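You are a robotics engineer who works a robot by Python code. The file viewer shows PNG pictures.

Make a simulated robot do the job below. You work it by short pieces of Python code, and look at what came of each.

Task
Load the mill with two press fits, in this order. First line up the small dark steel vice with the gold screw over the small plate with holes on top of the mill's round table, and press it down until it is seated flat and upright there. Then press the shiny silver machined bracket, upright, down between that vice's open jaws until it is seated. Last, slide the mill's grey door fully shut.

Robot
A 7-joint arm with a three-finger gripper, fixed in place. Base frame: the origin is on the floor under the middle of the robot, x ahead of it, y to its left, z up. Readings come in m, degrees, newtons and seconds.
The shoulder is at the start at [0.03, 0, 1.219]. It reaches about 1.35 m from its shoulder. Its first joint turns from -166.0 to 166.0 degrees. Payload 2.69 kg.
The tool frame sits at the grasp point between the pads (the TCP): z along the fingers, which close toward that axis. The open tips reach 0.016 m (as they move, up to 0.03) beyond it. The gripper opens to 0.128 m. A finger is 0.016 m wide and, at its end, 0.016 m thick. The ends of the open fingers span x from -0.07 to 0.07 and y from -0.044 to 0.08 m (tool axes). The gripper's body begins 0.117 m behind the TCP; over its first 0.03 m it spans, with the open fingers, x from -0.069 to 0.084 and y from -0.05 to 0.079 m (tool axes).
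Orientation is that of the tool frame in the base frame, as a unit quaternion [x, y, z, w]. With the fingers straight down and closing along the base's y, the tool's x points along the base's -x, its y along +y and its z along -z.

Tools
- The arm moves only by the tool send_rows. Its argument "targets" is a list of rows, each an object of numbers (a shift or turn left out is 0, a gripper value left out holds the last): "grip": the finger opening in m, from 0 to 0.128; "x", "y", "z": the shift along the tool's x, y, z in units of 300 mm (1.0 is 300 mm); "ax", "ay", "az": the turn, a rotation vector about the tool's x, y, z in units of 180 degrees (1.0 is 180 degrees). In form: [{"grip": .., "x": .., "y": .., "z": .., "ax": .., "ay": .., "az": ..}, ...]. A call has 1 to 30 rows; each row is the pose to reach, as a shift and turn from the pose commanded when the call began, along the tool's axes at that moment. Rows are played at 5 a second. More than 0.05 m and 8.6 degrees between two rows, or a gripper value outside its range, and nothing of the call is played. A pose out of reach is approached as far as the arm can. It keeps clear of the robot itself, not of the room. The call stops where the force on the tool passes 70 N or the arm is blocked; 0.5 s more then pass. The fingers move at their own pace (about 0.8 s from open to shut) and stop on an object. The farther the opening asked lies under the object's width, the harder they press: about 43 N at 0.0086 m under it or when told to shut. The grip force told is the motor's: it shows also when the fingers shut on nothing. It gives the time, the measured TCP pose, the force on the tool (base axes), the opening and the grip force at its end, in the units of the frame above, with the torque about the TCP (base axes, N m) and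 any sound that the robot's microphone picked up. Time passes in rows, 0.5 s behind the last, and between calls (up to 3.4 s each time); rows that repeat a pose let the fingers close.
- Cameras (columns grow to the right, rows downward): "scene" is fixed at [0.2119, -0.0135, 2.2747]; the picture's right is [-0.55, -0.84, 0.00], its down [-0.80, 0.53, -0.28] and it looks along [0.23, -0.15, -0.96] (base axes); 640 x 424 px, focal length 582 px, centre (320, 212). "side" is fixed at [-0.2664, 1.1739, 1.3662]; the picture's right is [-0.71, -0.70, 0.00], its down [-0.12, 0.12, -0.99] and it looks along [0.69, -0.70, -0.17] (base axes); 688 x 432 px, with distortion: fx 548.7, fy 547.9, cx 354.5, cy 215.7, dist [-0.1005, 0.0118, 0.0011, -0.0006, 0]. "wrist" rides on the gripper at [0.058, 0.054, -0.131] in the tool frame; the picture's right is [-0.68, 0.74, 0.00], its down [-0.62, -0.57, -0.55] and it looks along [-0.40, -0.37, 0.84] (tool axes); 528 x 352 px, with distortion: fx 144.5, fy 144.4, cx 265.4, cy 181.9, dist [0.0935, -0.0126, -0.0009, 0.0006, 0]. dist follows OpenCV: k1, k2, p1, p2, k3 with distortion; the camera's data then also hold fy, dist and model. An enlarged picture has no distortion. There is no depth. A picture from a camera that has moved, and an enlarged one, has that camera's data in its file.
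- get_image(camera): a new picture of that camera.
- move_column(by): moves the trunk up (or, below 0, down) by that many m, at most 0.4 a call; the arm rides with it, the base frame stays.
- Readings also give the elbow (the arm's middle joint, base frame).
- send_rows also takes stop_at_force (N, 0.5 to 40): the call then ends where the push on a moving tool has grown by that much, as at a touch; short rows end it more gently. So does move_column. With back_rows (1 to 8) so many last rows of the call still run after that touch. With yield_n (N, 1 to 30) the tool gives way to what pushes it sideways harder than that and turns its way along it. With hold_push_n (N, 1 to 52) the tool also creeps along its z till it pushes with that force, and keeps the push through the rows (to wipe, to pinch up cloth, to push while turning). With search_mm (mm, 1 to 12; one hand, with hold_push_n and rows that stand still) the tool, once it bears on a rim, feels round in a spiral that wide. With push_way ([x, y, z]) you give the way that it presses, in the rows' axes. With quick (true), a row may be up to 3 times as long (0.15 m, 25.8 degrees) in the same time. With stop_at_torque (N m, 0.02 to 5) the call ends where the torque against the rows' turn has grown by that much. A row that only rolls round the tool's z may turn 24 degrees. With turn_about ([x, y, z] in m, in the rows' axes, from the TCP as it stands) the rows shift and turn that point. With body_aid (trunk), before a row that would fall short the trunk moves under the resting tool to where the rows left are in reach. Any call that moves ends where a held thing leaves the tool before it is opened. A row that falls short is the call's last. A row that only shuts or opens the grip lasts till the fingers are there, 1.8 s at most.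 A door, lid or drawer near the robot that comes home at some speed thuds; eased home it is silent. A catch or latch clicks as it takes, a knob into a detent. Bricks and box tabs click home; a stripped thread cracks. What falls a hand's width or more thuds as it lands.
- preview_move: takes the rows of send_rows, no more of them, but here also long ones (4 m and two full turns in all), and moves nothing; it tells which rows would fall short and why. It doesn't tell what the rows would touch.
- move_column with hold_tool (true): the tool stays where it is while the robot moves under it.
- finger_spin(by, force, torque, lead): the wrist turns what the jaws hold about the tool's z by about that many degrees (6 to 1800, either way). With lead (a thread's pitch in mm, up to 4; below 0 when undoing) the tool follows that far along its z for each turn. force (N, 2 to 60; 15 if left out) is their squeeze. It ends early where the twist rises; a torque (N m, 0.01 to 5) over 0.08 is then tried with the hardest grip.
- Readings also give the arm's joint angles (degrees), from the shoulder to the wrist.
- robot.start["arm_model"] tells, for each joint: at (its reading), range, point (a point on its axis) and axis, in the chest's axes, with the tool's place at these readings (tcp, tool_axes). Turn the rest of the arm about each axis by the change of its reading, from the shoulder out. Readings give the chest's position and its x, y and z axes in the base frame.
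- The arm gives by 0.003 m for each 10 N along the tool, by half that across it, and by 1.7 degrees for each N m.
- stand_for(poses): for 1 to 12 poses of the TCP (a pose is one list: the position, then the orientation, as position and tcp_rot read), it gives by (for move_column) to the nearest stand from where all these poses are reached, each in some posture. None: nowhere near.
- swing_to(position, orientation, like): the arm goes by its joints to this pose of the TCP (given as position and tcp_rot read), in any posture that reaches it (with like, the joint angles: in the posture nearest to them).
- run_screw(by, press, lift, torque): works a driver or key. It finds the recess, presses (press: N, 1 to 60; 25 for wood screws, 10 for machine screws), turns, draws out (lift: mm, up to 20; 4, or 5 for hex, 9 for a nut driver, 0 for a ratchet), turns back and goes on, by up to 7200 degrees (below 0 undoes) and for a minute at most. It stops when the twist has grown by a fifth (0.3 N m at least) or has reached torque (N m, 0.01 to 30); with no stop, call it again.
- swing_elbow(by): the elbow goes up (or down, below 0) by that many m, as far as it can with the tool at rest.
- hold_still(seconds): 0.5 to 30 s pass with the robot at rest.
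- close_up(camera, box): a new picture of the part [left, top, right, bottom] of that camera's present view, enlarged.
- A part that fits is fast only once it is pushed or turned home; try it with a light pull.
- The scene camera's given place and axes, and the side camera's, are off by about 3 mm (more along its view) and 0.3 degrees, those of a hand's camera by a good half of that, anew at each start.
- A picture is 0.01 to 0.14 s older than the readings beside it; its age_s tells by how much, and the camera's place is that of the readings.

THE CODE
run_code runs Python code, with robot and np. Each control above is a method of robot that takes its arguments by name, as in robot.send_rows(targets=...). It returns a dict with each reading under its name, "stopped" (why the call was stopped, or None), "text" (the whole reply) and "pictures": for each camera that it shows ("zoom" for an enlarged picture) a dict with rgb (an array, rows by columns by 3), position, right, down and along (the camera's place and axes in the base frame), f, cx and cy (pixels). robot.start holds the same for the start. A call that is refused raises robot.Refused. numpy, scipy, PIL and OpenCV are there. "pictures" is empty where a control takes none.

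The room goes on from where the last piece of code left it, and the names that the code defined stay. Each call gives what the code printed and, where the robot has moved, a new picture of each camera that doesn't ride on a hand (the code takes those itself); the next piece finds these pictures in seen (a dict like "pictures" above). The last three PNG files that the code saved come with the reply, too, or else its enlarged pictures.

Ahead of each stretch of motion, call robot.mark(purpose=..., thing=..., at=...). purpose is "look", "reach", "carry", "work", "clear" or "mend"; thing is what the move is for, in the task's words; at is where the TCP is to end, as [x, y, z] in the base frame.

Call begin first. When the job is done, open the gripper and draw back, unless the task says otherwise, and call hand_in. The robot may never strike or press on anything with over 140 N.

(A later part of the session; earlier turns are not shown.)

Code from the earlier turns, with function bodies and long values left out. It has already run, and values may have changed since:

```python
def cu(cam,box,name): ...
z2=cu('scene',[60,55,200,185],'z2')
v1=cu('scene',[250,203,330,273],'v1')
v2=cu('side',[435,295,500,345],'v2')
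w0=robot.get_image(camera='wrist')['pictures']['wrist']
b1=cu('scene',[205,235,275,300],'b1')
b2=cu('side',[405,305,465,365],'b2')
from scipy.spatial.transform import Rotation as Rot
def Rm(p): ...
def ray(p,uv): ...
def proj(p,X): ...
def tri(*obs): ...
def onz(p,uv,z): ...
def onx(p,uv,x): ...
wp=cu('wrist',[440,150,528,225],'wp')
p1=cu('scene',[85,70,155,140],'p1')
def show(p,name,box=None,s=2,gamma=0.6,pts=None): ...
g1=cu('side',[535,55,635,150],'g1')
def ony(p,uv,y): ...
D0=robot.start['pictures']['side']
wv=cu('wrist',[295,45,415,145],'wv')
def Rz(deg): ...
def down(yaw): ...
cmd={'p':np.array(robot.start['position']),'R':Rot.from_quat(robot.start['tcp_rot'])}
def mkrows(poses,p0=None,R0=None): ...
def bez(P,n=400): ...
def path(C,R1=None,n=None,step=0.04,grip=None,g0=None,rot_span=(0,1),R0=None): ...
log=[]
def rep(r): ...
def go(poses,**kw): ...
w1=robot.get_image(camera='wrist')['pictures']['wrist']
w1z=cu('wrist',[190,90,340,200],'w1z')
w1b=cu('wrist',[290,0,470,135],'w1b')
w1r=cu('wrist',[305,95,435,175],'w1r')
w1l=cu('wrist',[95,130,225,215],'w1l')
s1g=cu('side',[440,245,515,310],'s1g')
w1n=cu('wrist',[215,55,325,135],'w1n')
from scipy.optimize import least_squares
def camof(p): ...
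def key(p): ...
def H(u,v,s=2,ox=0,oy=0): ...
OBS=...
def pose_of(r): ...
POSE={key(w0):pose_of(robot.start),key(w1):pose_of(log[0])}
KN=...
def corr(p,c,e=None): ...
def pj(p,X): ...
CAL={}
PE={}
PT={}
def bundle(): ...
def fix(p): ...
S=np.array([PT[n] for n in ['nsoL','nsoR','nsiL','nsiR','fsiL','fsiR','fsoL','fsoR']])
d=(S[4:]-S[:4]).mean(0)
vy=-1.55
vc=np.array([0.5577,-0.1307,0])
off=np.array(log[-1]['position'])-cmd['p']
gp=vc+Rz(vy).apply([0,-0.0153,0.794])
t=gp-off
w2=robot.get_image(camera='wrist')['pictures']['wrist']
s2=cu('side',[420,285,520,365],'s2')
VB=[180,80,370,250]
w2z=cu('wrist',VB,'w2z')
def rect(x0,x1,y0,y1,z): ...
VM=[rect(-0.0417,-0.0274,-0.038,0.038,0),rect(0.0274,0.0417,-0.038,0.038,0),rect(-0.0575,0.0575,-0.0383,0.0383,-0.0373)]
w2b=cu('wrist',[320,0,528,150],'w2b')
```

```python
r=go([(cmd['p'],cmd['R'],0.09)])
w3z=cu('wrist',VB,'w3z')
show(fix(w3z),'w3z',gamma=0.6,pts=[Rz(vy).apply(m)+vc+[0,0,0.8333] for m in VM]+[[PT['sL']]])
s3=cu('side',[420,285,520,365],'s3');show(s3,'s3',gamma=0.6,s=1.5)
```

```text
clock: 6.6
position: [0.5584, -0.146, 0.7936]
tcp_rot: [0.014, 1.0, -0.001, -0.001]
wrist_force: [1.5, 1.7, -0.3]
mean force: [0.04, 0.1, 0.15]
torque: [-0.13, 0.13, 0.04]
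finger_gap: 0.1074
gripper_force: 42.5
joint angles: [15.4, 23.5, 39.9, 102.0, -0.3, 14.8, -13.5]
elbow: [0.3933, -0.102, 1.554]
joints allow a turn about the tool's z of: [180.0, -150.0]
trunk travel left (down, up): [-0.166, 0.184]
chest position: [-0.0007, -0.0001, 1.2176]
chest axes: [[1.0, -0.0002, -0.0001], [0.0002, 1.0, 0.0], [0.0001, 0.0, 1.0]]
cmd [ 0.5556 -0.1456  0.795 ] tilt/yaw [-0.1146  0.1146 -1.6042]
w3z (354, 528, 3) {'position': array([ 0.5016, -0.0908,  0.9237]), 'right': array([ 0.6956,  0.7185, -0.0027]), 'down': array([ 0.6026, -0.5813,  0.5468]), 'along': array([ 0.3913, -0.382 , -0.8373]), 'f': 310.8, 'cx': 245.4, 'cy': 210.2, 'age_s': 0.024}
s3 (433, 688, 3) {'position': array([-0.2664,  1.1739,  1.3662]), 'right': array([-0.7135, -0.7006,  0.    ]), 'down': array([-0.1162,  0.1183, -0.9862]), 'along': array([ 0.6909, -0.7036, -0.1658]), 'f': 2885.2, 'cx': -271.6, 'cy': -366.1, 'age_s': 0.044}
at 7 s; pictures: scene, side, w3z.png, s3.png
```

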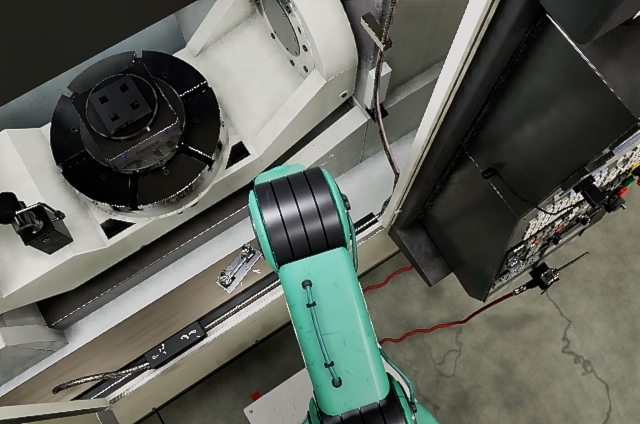

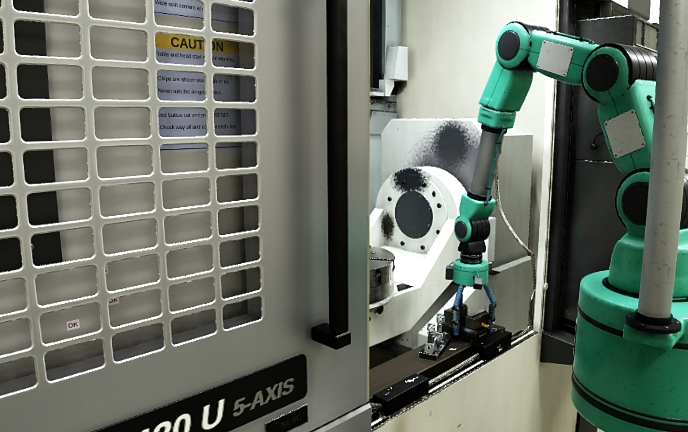

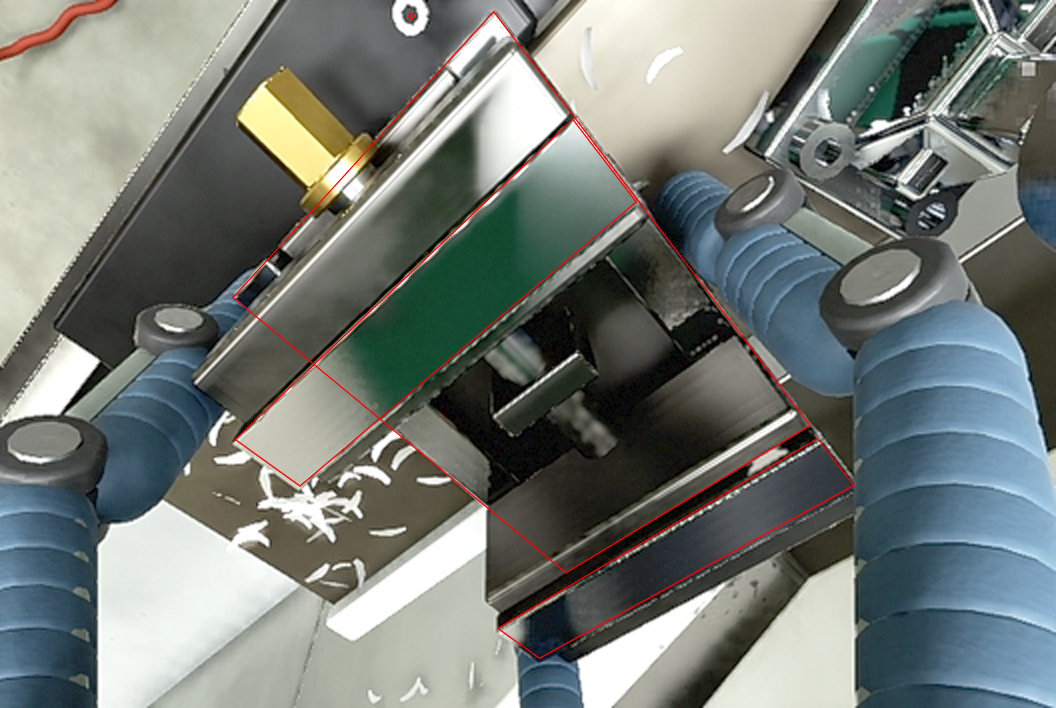

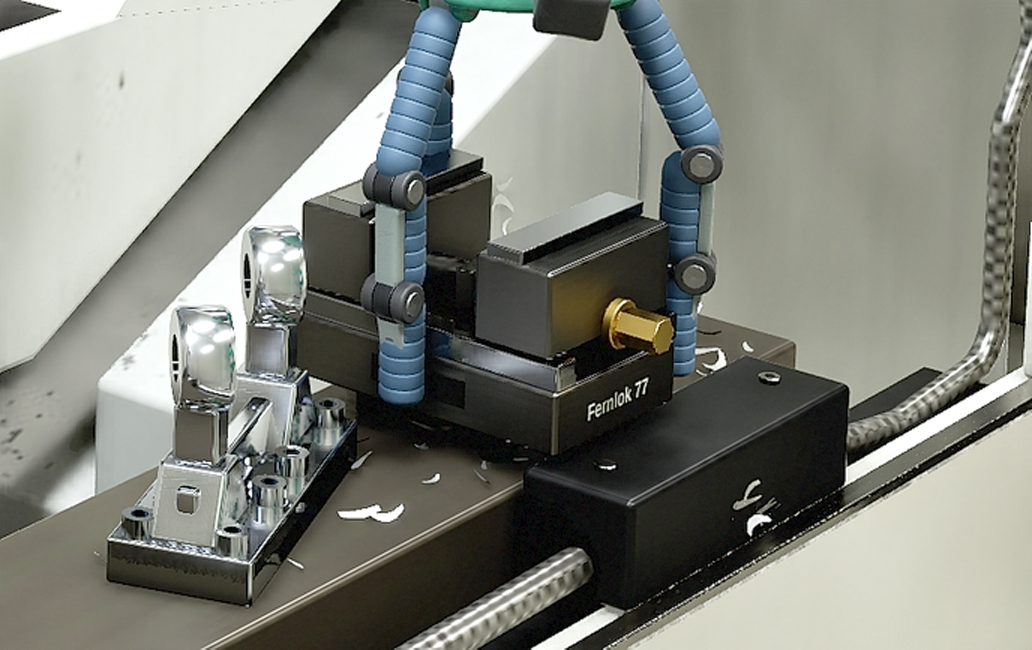

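```python
robot.mark(purpose='carry',thing='small dark steel vice',at=[0.969,0.018,1.125])
p0=cmd['p'].copy();e=np.array([0.86,-0.04,1.158])
P=path(bez([p0,p0+[0,0,0.25],[0.62,-0.125,1.165],e]),down(-0.1),step=0.04);print(len(P))
r=go(P)
w4=robot.get_image(camera='wrist')['pictures']['wrist'];show(w4,'w4',gamma=0.6)
def inhand(r,M=VM):
    p,R=pose_of(r);return [p+R.apply(VH[1].apply(m)+VH[0]) for m in M]
pp,RR=pose_of(log[-2]);VH=(RR.inv().apply(vc+[-0.0002,0,0.8333]-pp),RR.inv()*Rz(vy))
w4z=cu('wrist',VB,'w4z');show(fix(w4z),'w4z',gamma=0.6,pts=inhand(r))
uv=proj(D0,np.array(r['position']))[0];print(uv)
s4=cu('side',[int(uv[0]-40),int(uv[1]-30),int(uv[0]+40),int(uv[1]+30)],'s4');show(s4,'s4',gamma=0.6,s=1.5)
```

```text
22
clock: 12.2
position: [0.8611, -0.04, 1.1574]
tcp_rot: [0.001, 1.0, 0.0, 0.001]
wrist_force: [0.2, 0.2, -24.6]
torque: [-0.36, -0.02, 0.02]
finger_gap: 0.1074
gripper_force: 42.6
joint angles: [2.8, 28.5, 15.3, 73.1, 0.0, 62.8, -2.7]
elbow: [0.3853, -0.0173, 1.6287]
joints allow a turn about the tool's z of: [170.0, -170.0]
trunk travel left (down, up): [-0.166, 0.184]
chest position: [0.0006, 0.0006, 1.2181]
chest axes: [[1.0, -0.0002, -0.0013], [0.0002, 1.0, 0.0001], [0.0013, -0.0001, 1.0]]
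cmd [ 0.86  -0.04   1.158] tilt/yaw [ 0.     -0.1146 -0.1146]
w4z (354, 528, 3) {'position': array([0.8023, 0.0137, 1.2858]), 'right': array([0.6771, 0.7359, 0.0018]), 'down': array([ 0.6139, -0.5661,  0.5502]), 'along': array([ 0.4059, -0.3713, -0.8351]), 'f': 310.8, 'cx': 245.4, 'cy': 210.2, 'age_s': 0.048}
[369.6281 193.1429]
s4 (433, 688, 3) {'position': array([-0.2664,  1.1739,  1.3662]), 'right': array([-0.7135, -0.7006,  0.    ]), 'down': array([-0.1162,  0.1183, -0.9862]), 'along': array([ 0.6909, -0.7036, -0.1658]), 'f': 3944.1, 'cx': 239.4, 'cy': 380.5, 'age_s': 0.035}
at 12 s; pictures: scene, side, w4.png, w4z.png, s4.png
```

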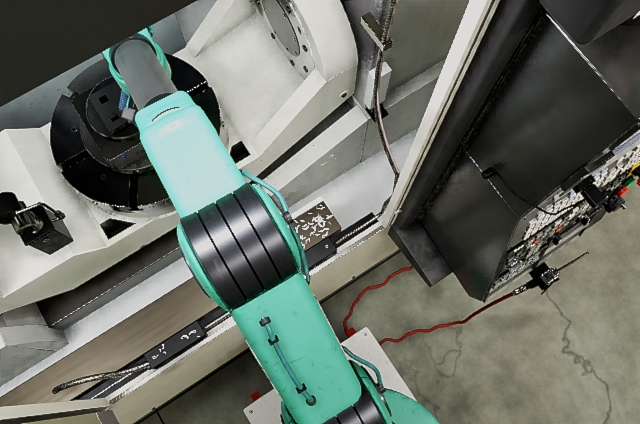

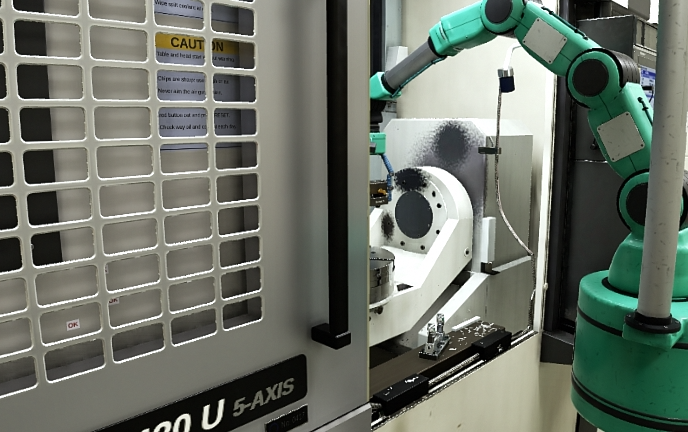

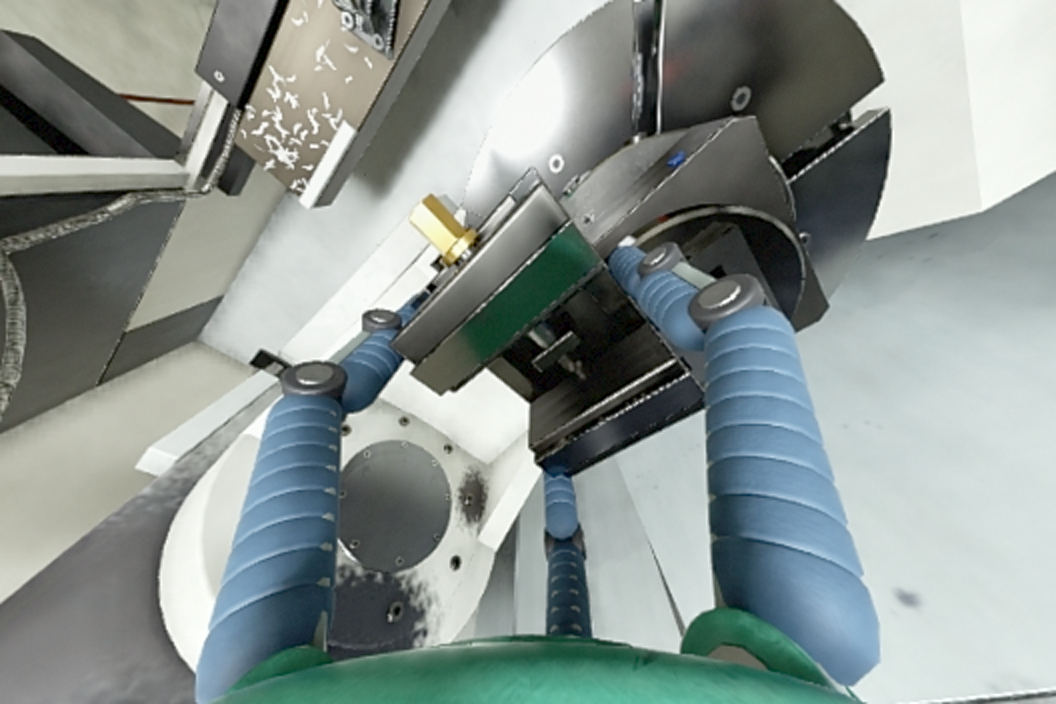

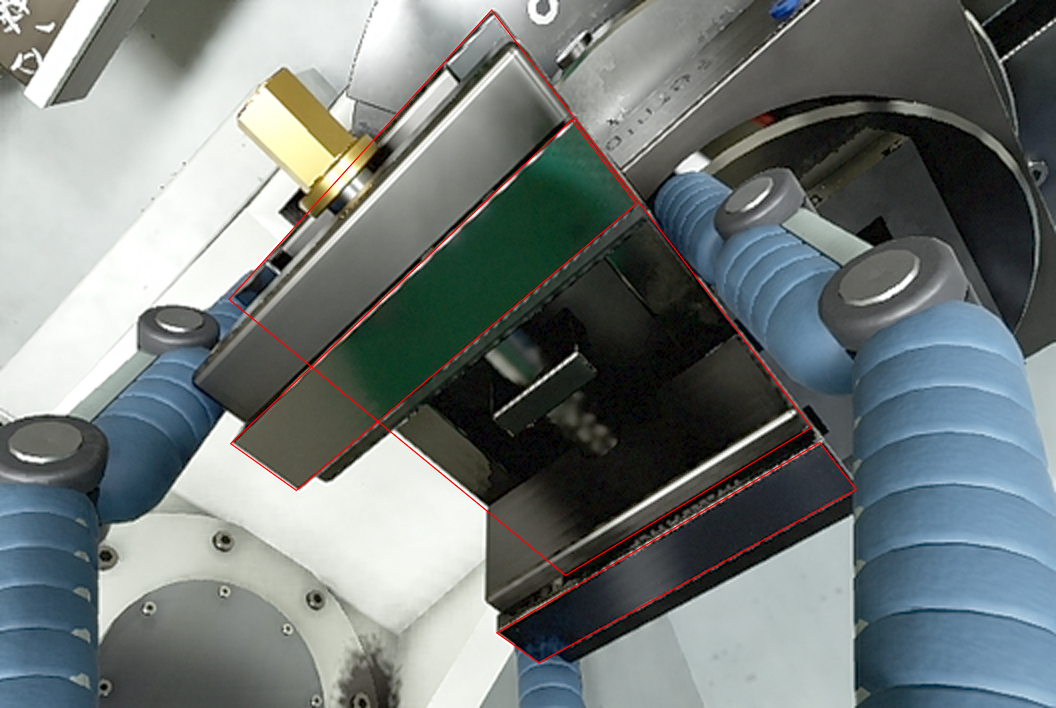

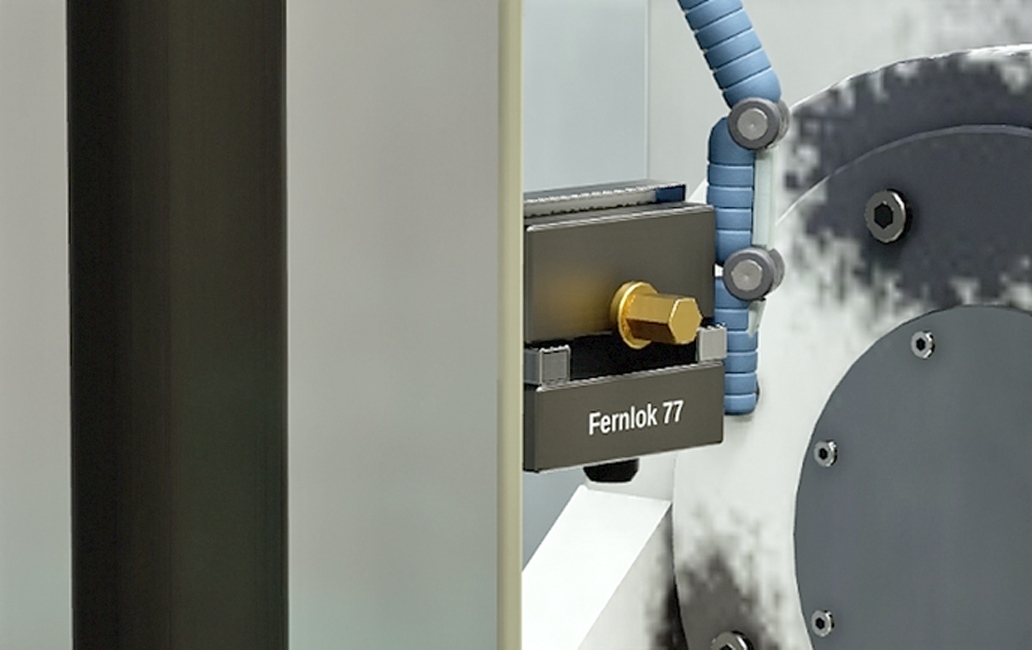

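```python
w4p=cu('wrist',[310,35,425,160],'w4p');show(fix(w4p),'w4p',gamma=0.5,pts=[[PT[n]] for n in ['pA','pB','pC','pD','hB','hC']])
w4q=cu('wrist',[260,35,380,110],'w4q');show(w4q,'w4q',gamma=0.6)
show(z2,'z2',gamma=0.45,s=2,box=[100,20,600,424])
print(ray(fix(w4),(520,350)))
```

```text
w4p (354, 528, 3) {'position': array([0.8023, 0.0137, 1.2858]), 'right': array([0.6771, 0.7359, 0.0018]), 'down': array([ 0.6139, -0.5661,  0.5502]), 'along': array([ 0.4059, -0.3713, -0.8351]), 'f': 441.8, 'cx': -23.6, 'cy': 415.4, 'age_s': 0.048}
w4q (354, 528, 3) {'position': array([0.8023, 0.0137, 1.2858]), 'right': array([0.6771, 0.7359, 0.0018]), 'down': array([ 0.6139, -0.5661,  0.5502]), 'along': array([ 0.4059, -0.3713, -0.8351]), 'f': 676.7, 'cx': 24.9, 'cy': 654.4, 'age_s': 0.048}
(array([0.8023, 0.0137, 1.2853]), array([ 0.9872,  0.082 , -0.137 ]))
at 12 s; pictures: w4p.png, w4q.png, z2.png
```

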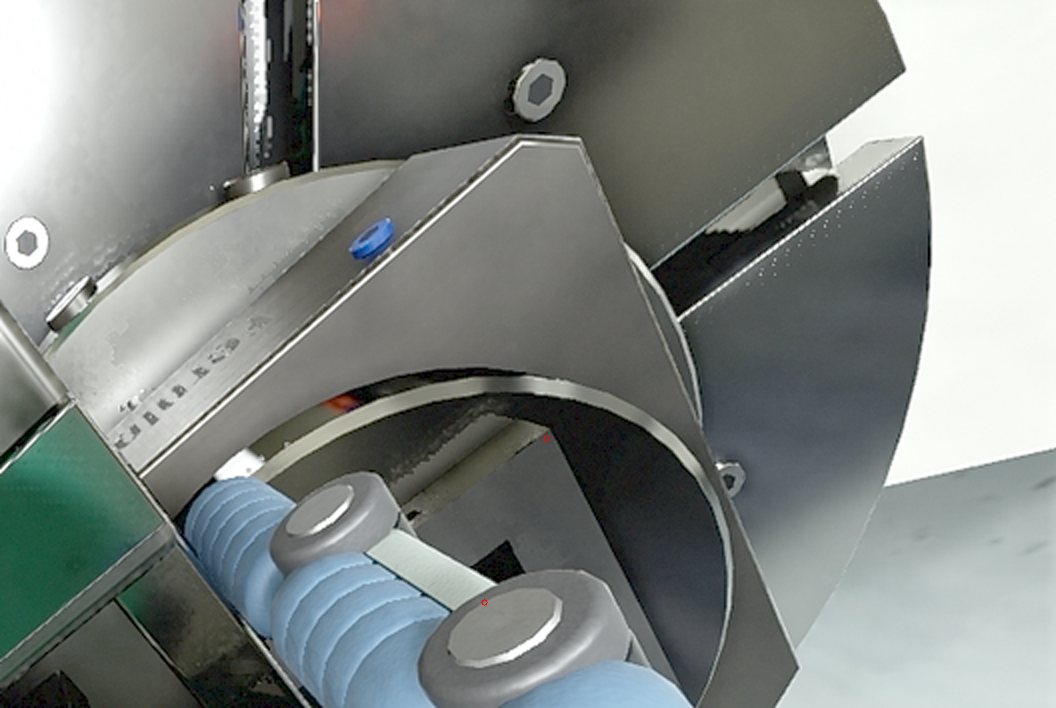

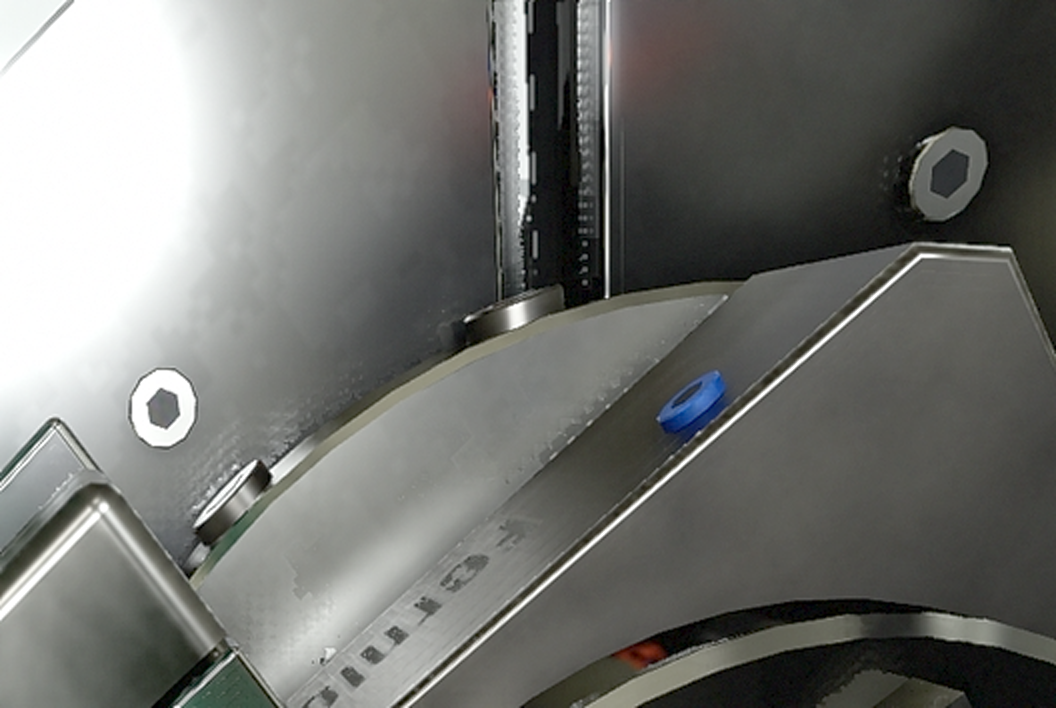

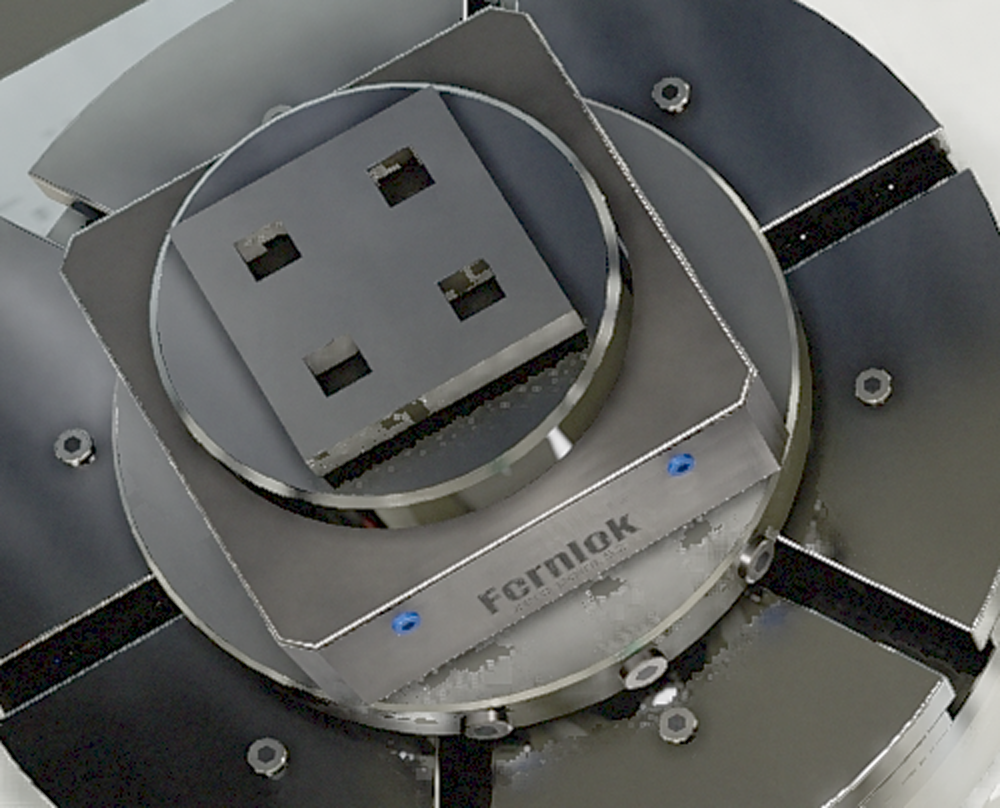

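```python
Z=lambda u,v:H(u,v,2,100,20)
OBS['ts1']=[(z2,Z(677,723)),(w4p,H(26,243)),(w4q,H(163,408))]
OBS['ts2']=[(z2,Z(266,756)),(w4p,H(540,89)),(w4q,H(949,174))]
OBS['ts3']=[(z2,Z(73,446)),(p1,(39.5,360)),(w4p,H(728,480))]
OBS['pB'].append((w4p,H(549,427)))
OBS['hBc']=[(p1,(275,315)),(w4p,H(507,540))]
OBS['c1']=[(z2,Z(62,269)),(w4p,H(798,669))]
OBS['c2']=[(z2,Z(282,641)),(w4p,H(580,142))]
OBS['sL'].append((w2z,H(410,18)))
OBS['bo3'].append((w2b,H(441,228)));OBS['bo6'].append((w2b,H(758,130)))
OBS['bo7']=[(b1,(299,162)),(w2b,H(576,339))]
bundle()
hc=np.mean([PT[n] for n in['hA','hB','hC','hD']],0);print(hc)
```

```text
rms 0.4130507650434585 max 2.053195987994627
scene [-0.035  -1.1726 -0.7659] [ 0.0807  0.0347 -0.061 ]
side [ 1.8336  0.7369 -2.3273] [-0.0014 -0.0116  0.2076]
wrist [-0.2217  0.1212  0.2744] [-0.2044 -0.0411 -0.0712]
(np.float64(0.2885), np.float64(-0.2819), np.float64(1.4679)) [-0.1566  0.0752  0.0936] [ 0.0266  0.0077 -0.0051]
(np.float64(0.4998), np.float64(-0.0883), np.float64(1.0189)) [0.0168 0.2813 0.2203] [-0.0357 -0.0108  0.0268]
(np.float64(0.5015), np.float64(-0.0907), np.float64(0.9237)) [-0.2756  0.1116 -0.4736] [-0.0004  0.0136  0.0013]
(np.float64(0.8023), np.float64(0.0137), np.float64(1.2858)) [ 0.4323 -0.5301  0.138 ] [-0.0254 -0.026  -0.0156]
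[[ 0.0786  0.0083 -0.0228]
 [ 0.0796  0.0087 -0.0651]]
sL [ 0.4893 -0.1049  0.7593]
sR [ 0.4892 -0.2186  0.7598]
nsoL [ 0.517  -0.0918  0.8345]
nsoR [ 0.5153 -0.1676  0.8343]
nsiL [ 0.5314 -0.0921  0.834 ]
nsiR [ 0.5294 -0.1681  0.8343]
fsiL [ 0.5861 -0.0936  0.8342]
fsiR [ 0.5841 -0.1692  0.8341]
fsoL [ 0.6008 -0.094   0.8338]
fsoR [ 0.5981 -0.1694  0.8345]
sill [ 0.5138 -0.2826  0.7483]
bo1 [0.532  0.0569 0.7732]
bo4 [ 0.5721 -0.0558  0.7737]
bo3 [ 0.5561 -0.0105  0.7737]
bo2 [0.5465 0.0158 0.7734]
bo6 [0.5763 0.026  0.7746]
pA [ 0.9155 -0.018   1.0766]
pB [0.9154 0.0859 1.0769]
pC [1.0184 0.085  1.0781]
pD [ 1.0189 -0.0176  1.0768]
hA [0.942  0.0081 1.0764]
hB [0.9414 0.0599 1.0772]
hC [0.994  0.0601 1.0767]
hD [0.9941 0.0082 1.0768]
blue [ 0.8718 -0.0208  1.0256]
ts1 [0.8183 0.03   0.9558]
ts2 [0.8906 0.1631 0.9543]
ts3 [1.0373 0.1659 0.9606]
hBc [0.9327 0.069  1.0771]
c1 [1.0527 0.1276 1.0383]
c2 [0.883  0.1279 1.0381]
bo7 [0.5863 0.0006 0.7733]
[0.9679 0.0341 1.0768]
at 12 s; pictures: none, as the robot has not moved
```

```python
p,R=pose_of(log[-1]);vnow=p+R.apply(VH[0]);print(vnow,(R*VH[1]).as_rotvec(degrees=True))
tgt=np.array([0.9676,0.0344,1.171]);e=cmd['p']+tgt-vnow
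Rt=(R*VH[1]).inv()*cmd['R']
robot.mark(purpose='carry',thing='small dark steel vice',at=(p+tgt-vnow).tolist())
p0=cmd['p'].copy()
P=path(bez([p0,[e[0]-0.01,e[1]-0.005,p0[2]-0.004],e]),Rt,n=12)
r=go(P)
w5=robot.get_image(camera='wrist')['pictures']['wrist'];show(w5,'w5',gamma=0.6)
w5z=cu('wrist',VB,'w5z');show(fix(w5z),'w5z',gamma=0.5,pts=inhand(r))
w5p=cu('wrist',[215,15,365,135],'w5p');show(fix(w5p),'w5p',gamma=0.5,pts=[[PT[n]] for n in ['pA','pB','pC','pD','c2','ts2','ts1']])
```

```text
[ 0.8596 -0.0248  1.1971] [ 0.116  -0.2277 -0.0603]
clock: 15.1
position: [0.9698, 0.0186, 1.132]
tcp_rot: [0.001, 1.0, 0.0, -0.003]
wrist_force: [1.2, -0.4, -24.8]
torque: [-0.37, 0.0, 0.01]
finger_gap: 0.1074
gripper_force: 42.7
joint angles: [-1.2, 44.6, 9.8, 54.8, 0.0, 71.0, 1.2]
elbow: [0.4728, 0.0084, 1.5408]
joints allow a turn about the tool's z of: [170.0, -170.0]
trunk travel left (down, up): [-0.166, 0.184]
chest position: [0.001, 0.0009, 1.2181]
chest axes: [[1.0, -0.0002, -0.0016], [0.0002, 1.0, -0.0001], [0.0016, 0.0001, 1.0]]
cmd [0.968  0.0192 1.1319] tilt/yaw [ 0.      0.3438 -0.1146]
w5z (354, 528, 3) {'position': array([0.9113, 0.0713, 1.2618]), 'right': array([ 0.6773,  0.7357, -0.005 ]), 'down': array([ 0.6191, -0.5662,  0.5442]), 'along': array([ 0.3976, -0.3717, -0.8389]), 'f': 310.8, 'cx': 245.4, 'cy': 210.2, 'age_s': 0.022}
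w5p (354, 528, 3) {'position': array([0.9113, 0.0713, 1.2618]), 'right': array([ 0.6773,  0.7357, -0.005 ]), 'down': array([ 0.6191, -0.5662,  0.5442]), 'along': array([ 0.3976, -0.3717, -0.8389]), 'f': 473.8, 'cx': 189.1, 'cy': 500.7, 'age_s': 0.022}
at 15 s; pictures: scene, side, w5.png, w5z.png, w5p.png
```

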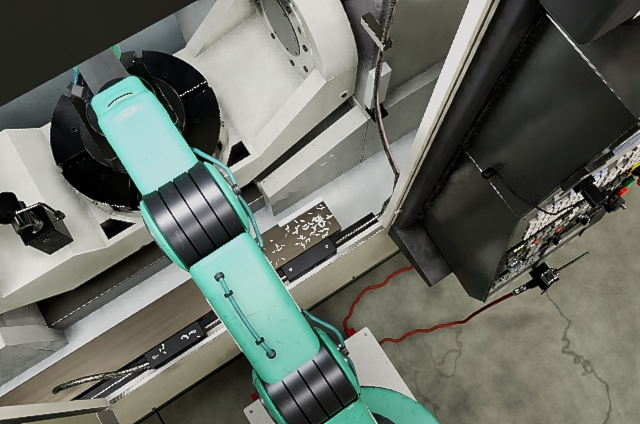

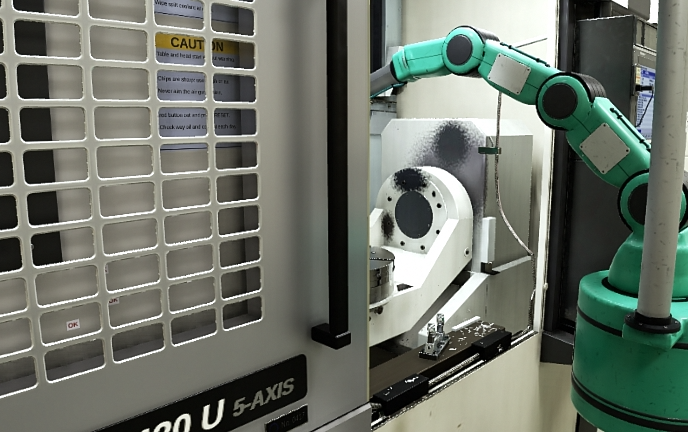

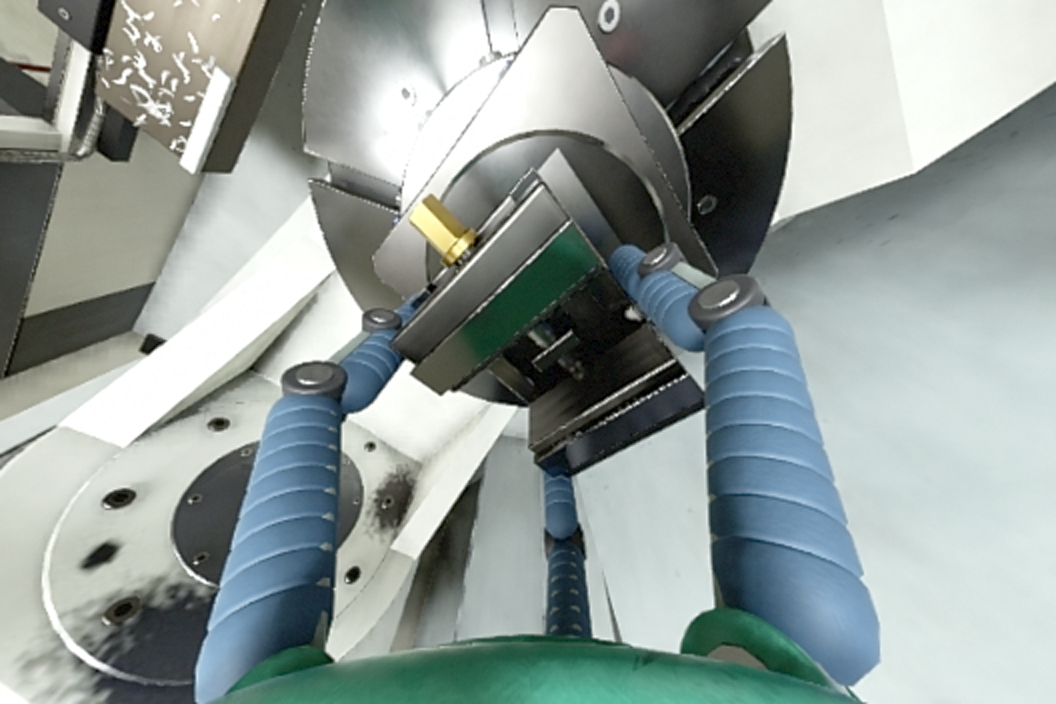

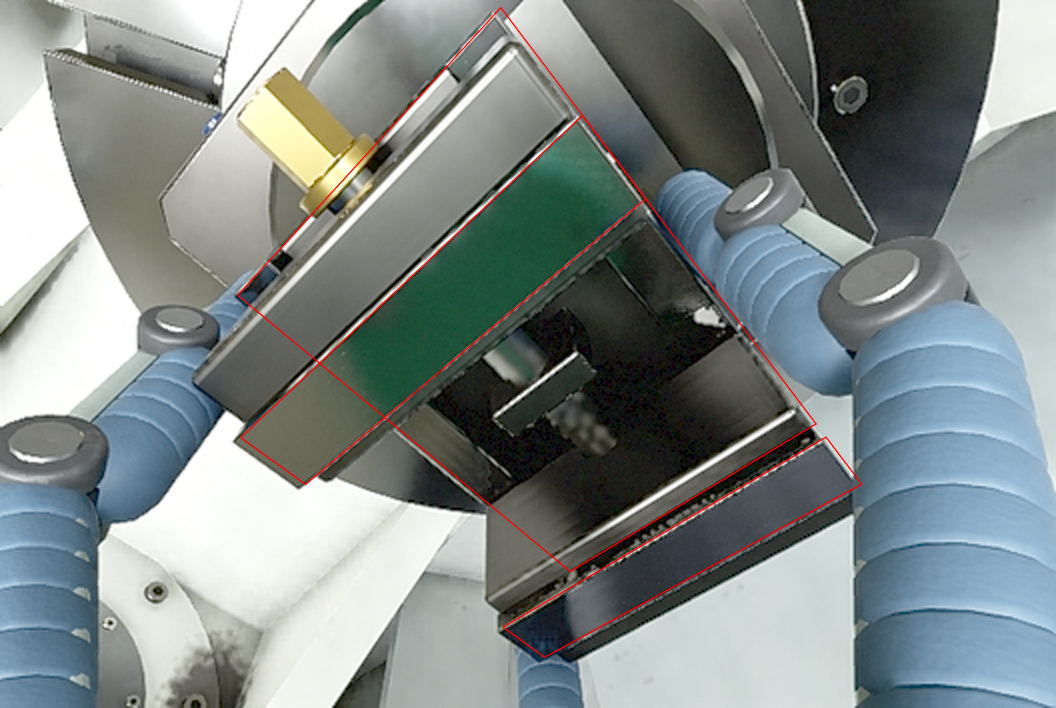

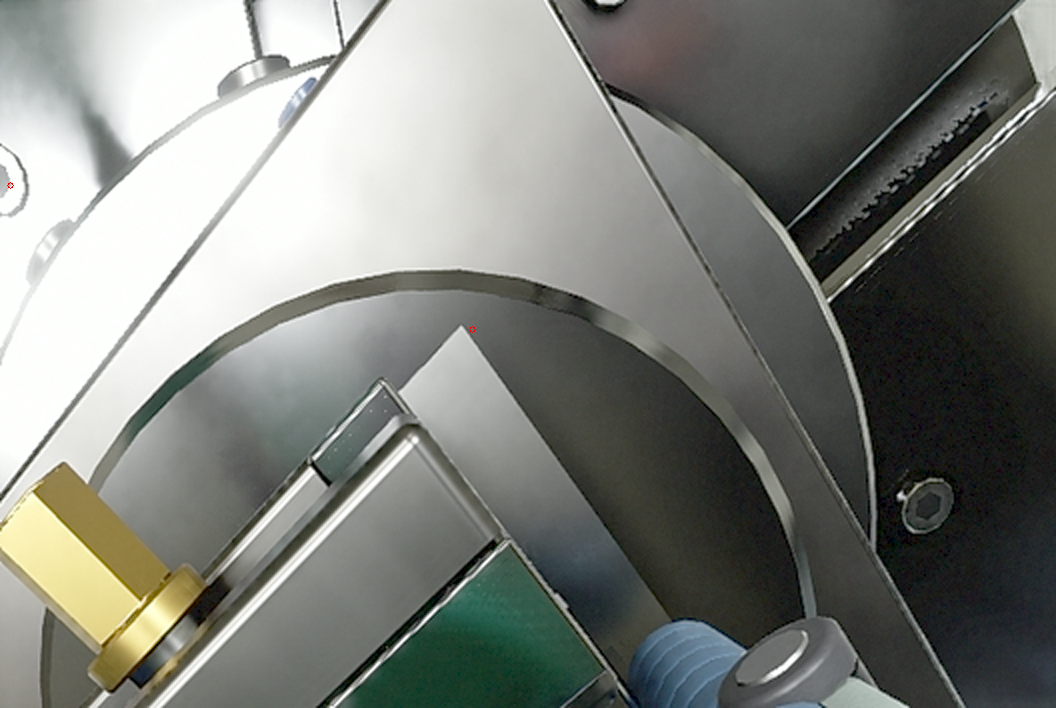

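```python
w5q=cu('wrist',[180,0,330,110],'w5q');show(w5q,'w5q',gamma=1.0)
```

```text
w5q (354, 528, 3) {'position': array([0.9113, 0.0713, 1.2618]), 'right': array([ 0.6773,  0.7357, -0.005 ]), 'down': array([ 0.6191, -0.5662,  0.5442]), 'along': array([ 0.3976, -0.3717, -0.8389]), 'f': 530.9, 'cx': 299.6, 'cy': 606.0, 'age_s': 0.022}
at 15 s; pictures: w5q.png
```

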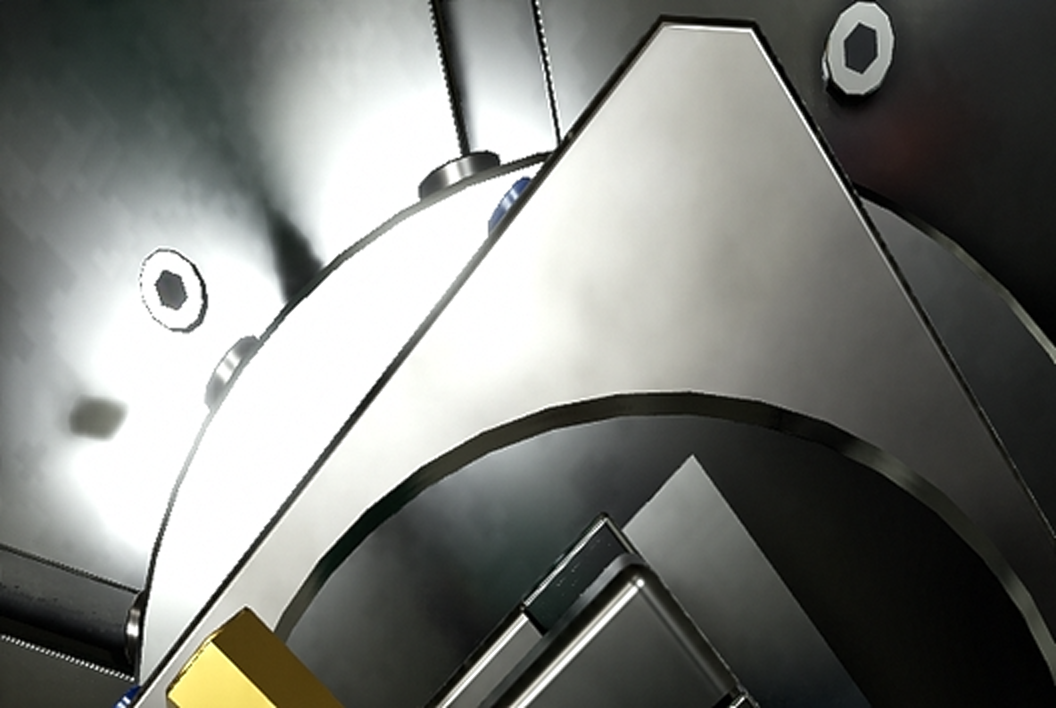

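```python
OBS['ts1'].append((w5q,H(171,290)));OBS['ts2'].append((w5q,H(860,48)));OBS['ts3'].append((w5p,H(927,506)))
OBS['pB']+= [(w5q,H(693,455)),(w5p,H(461,325))]
OBS['c1'].append((w5z,H(877,230)));OBS['c2'].append((w5q,H(755,22)))
OBS['c3']=[(z2,Z(745,403)),(w5z,H(160,200))];OBS['c4']=[(z2,Z(755,368)),(w5z,H(171,240))]
import io,contextlib
def qb():
    b=io.StringIO()
    with contextlib.redirect_stdout(b): bundle()
    print('\n'.join(b.getvalue().split('\n')[:4+len(PE)]))
qb()
hc=np.mean([PT[n] for n in['hA','hB','hC','hD']],0);print('holes',hc,'pB',PT['pB'],'corners',np.mean([PT[n] for n in['pA','pB','pC','pD']],0),[PT[n] for n in('c1','c2','c3','c4')])
VP={'nsoL':[-0.0417,0.038,0],'nsoR':[-0.0417,-0.038,0],'nsiL':[-0.0274,0.038,0],'nsiR':[-0.0274,-0.038,0],'fsiL':[0.0274,0.038,0],'fsiR':[0.0274,-0.038,0],'fsoL':[0.0417,0.038,0],'fsoR':[0.0417,-0.038,0],'rail':[-0.0575,0.0383,-0.0373],'railR':[-0.0575,-0.0383,-0.0373]}
def fitpose(obs,x0):
    def res(x): return np.concatenate([pj(fix(p),x[:3]+Rot.from_rotvec(x[3:]).apply(M))-uv for p,M,uv in obs])
    s=least_squares(res,np.array(x0,float),x_scale=1e-3);print('fit',s.x[:3],np.degrees(s.x[3:]),'rms',np.sqrt(np.mean(s.fun**2)).round(2));return s.x
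xv=fitpose([(w5z,VP['nsoL'],H(574,119)),(w5z,VP['nsoR'],H(233,441)),(w5z,VP['nsiR'],H(299,488)),(w5z,VP['fsiR'],H(498,630)),(w5z,VP['fsoR'],H(539,660)),(w5z,VP['fsiL'],H(820,440)),(w5p,VP['nsiL'],H(605,671)),(w5p,VP['nsoL'],H(509,539)),(w5p,VP['rail'],H(382,376))],[0.968,0.034,1.171,0,0,0])
a=onz(fix(w5p),H(461,325),PT['pB'][2]);b=onz(fix(w5p),H(668,617),PT['pB'][2]);print(a,b)
```

```text
rms 0.4522304350863276 max 2.1219001264686312
scene [-0.5457 -1.0305  0.3997] [ 0.0753  0.051  -0.0314]
side [ 1.794   0.6821 -2.1165] [ 0.0097 -0.0039  0.2081]
wrist [-0.1976  0.2124 -0.142 ] [-0.163  -0.0419 -0.0553]
(np.float64(0.2885), np.float64(-0.2819), np.float64(1.4679)) [-0.1078  0.0464  0.0554] [ 0.015   0.003  -0.0013]
(np.float64(0.4998), np.float64(-0.0883), np.float64(1.0189)) [0.0181 0.215  0.1866] [-0.0477 -0.0096  0.0235]
(np.float64(0.5015), np.float64(-0.0907), np.float64(0.9237)) [-0.2954  0.0607 -0.467 ] [-0.0018  0.0142 -0.0007]
(np.float64(0.8023), np.float64(0.0137), np.float64(1.2858)) [-0.1425 -0.7669  0.3971] [-0.0345  0.0318 -0.0305]
(np.float64(0.9113), np.float64(0.0713), np.float64(1.2618)) [ 0.5616  0.3315 -0.16  ] [ 0.0384 -0.0531  0.0131]
holes [0.9669 0.0338 1.0775] pB [0.9145 0.0856 1.0777] corners [0.9661 0.0336 1.0778] [array([1.0517, 0.1277, 1.0387]), array([0.882 , 0.1278, 1.039 ]), array([ 0.8727, -0.0516,  1.0379]), array([ 0.8829, -0.0613,  1.0375])]
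fit [0.9689 0.0334 1.1726] [-0.1912  0.4323 -0.2076] rms 0.5
[0.9144 0.0855 1.0777] [0.9736 0.0855 1.0777]
at 15 s; pictures: none, as the robot has not moved
```

```python
p0=cmd['p'].copy();d=np.array([-0.0021,0.0002,0]);R1=Rot.from_rotvec(np.radians([0,-0.2,0.1]))*cmd['R']
robot.mark(purpose='work',thing='small dark steel vice',at=[0.9677,0.0188,1.107])
P=[(p0+d*0.6+[0,0,-0.002],R1),(p0+d+[0,0,-0.005],R1)]+[(p0+d+[0,0,-z],R1) for z in np.arange(0.008,0.0265,0.003)]
r=go(P,stop_at_force=15)
w6z=cu('wrist',VB,'w6z');show(fix(w6z),'w6z',gamma=0.5,pts=inhand(r))
w6p=cu('wrist',[215,15,365,135],'w6p');show(fix(w6p),'w6p',gamma=0.7,pts=[[PT[n]] for n in ['pA','pB','pC','pD','c2','ts2','ts1']])
```

```text
clock: 17.4
position: [0.9662, 0.0181, 1.108]
tcp_rot: [0.0, 1.0, 0.0, -0.003]
wrist_force: [-1.2, 0.3, -21.9]
torque: [-0.36, -0.09, 0.01]
finger_gap: 0.1074
gripper_force: 42.2
joint angles: [-1.1, 44.7, 10.9, 55.8, 0.0, 68.8, 1.1]
elbow: [0.4768, 0.0073, 1.5315]
joints allow a turn about the tool's z of: [170.0, -170.0]
trunk travel left (down, up): [-0.166, 0.184]
chest position: [0.0003, 0.0009, 1.2182]
chest axes: [[1.0, -0.0002, -0.001], [0.0002, 1.0, -0.0001], [0.001, 0.0001, 1.0]]
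cmd [0.9659 0.0194 1.1059] tilt/yaw [0.     0.3438 0.    ]
w6z (354, 528, 3) {'position': array([0.9083, 0.0714, 1.2384]), 'right': array([ 0.6768,  0.7361, -0.0036]), 'down': array([ 0.6185, -0.566 ,  0.545 ]), 'along': array([ 0.3992, -0.3711, -0.8384]), 'f': 310.8, 'cx': 245.4, 'cy': 210.2, 'age_s': 0.027}
w6p (354, 528, 3) {'position': array([0.9083, 0.0714, 1.2384]), 'right': array([ 0.6768,  0.7361, -0.0036]), 'down': array([ 0.6185, -0.566 ,  0.545 ]), 'along': array([ 0.3992, -0.3711, -0.8384]), 'f': 473.8, 'cx': 189.1, 'cy': 500.7, 'age_s': 0.027}
at 17 s; pictures: scene, side, w6z.png, w6p.png
```

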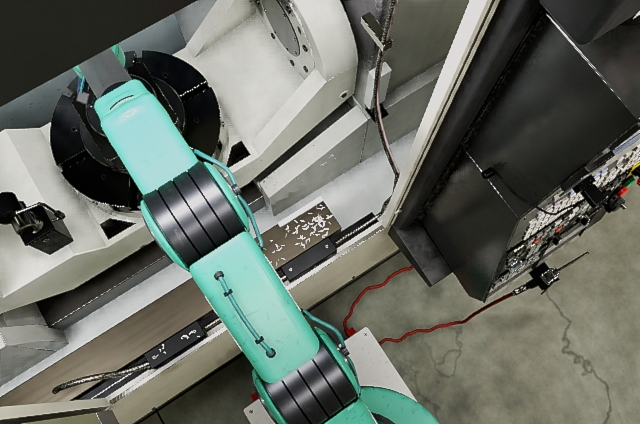

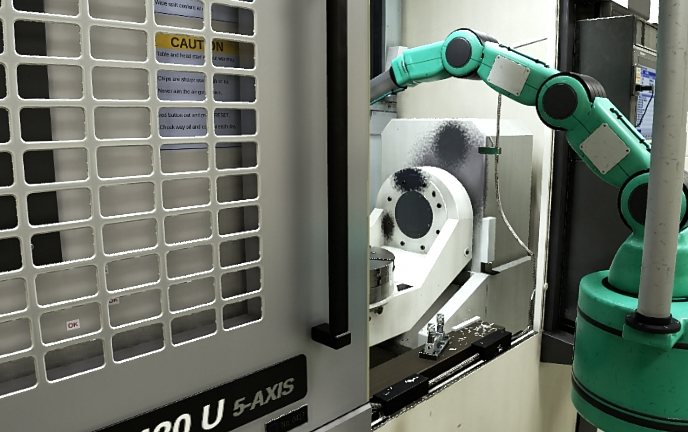

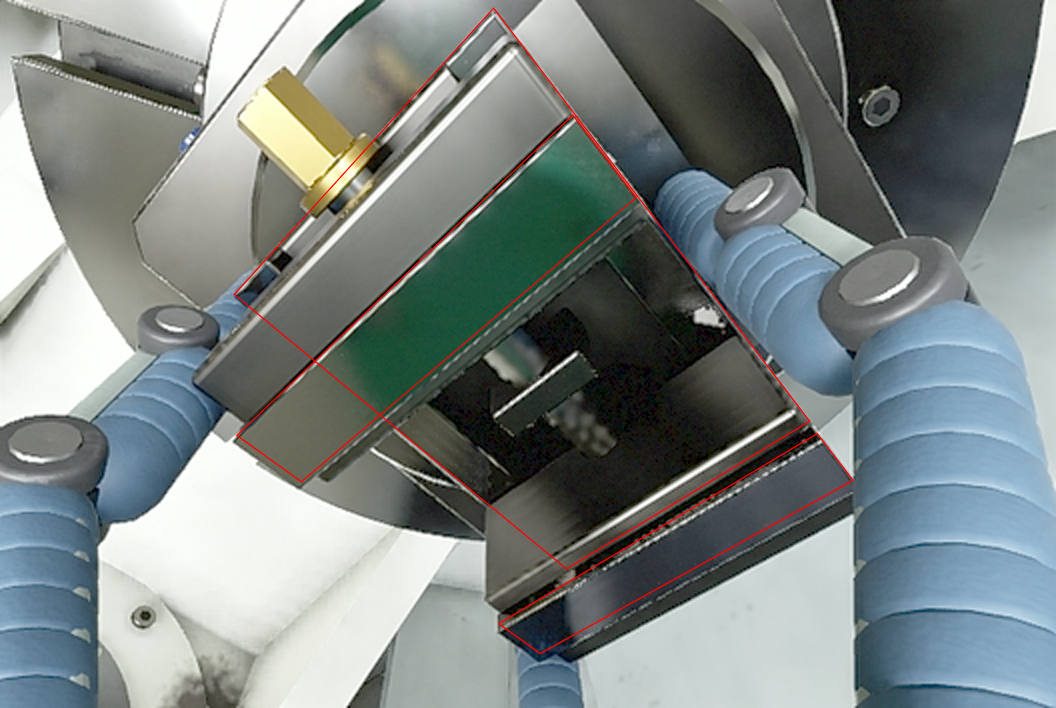

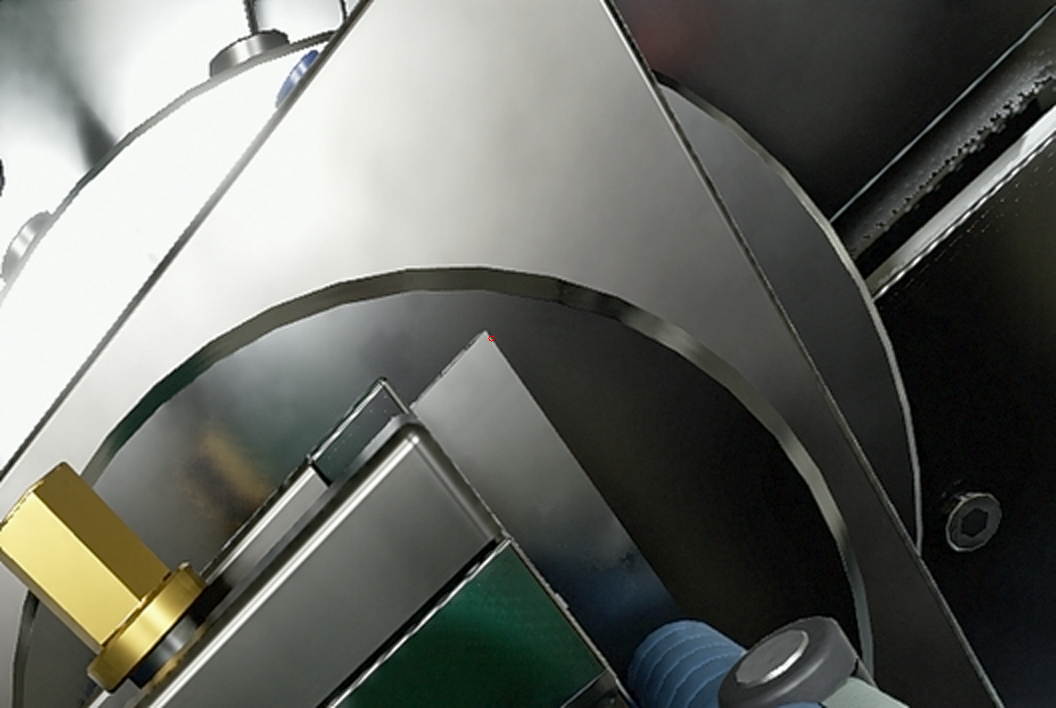

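```python
r=go([(cmd['p'],cmd['R'])]*6,hold_push_n=40)
w7z=cu('wrist',VB,'w7z');show(fix(w7z),'w7z',gamma=0.5,pts=inhand(r))
w7p=cu('wrist',[215,15,365,135],'w7p');show(fix(w7p),'w7p',gamma=0.7,pts=[[PT[n]] for n in ['pA','pB','pC','pD','c2','ts2','ts1']])
```

```text
clock: 18.8
position: [0.9681, 0.0191, 1.1084]
tcp_rot: [0.001, 1.0, 0.003, 0.001]
wrist_force: [-4.2, 0.4, 12.3]
mean force: [-3.45, -0.11, 3.8]
torque: [0.5, -0.55, 0.4]
finger_gap: 0.1074
gripper_force: 42.4
joint angles: [-1.1, 45.0, 10.9, 55.6, 0.4, 68.5, 0.9]
elbow: [0.4765, 0.0065, 1.5321]
joints allow a turn about the tool's z of: [170.0, -170.0]
trunk travel left (down, up): [-0.166, 0.184]
chest position: [-0.0004, 0.0002, 1.2196]
chest axes: [[1.0, -0.0002, 0.0007], [0.0002, 1.0, 0.0], [-0.0007, 0.0, 1.0]]
cmd [0.9681 0.0191 1.1084] tilt/yaw [ 0.3438 -0.1146 -0.1146]
w7z (354, 528, 3) {'position': array([0.9077, 0.0716, 1.2368]), 'right': array([0.677 , 0.736 , 0.0073]), 'down': array([ 0.6146, -0.5706,  0.5446]), 'along': array([ 0.4051, -0.3642, -0.8386]), 'f': 310.8, 'cx': 245.4, 'cy': 210.2, 'age_s': 0.031}
w7p (354, 528, 3) {'position': array([0.9077, 0.0716, 1.2368]), 'right': array([0.677 , 0.736 , 0.0073]), 'down': array([ 0.6146, -0.5706,  0.5446]), 'along': array([ 0.4051, -0.3642, -0.8386]), 'f': 473.8, 'cx': 189.1, 'cy': 500.7, 'age_s': 0.031}
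at 19 s; pictures: scene, side, w7z.png, w7p.png
```

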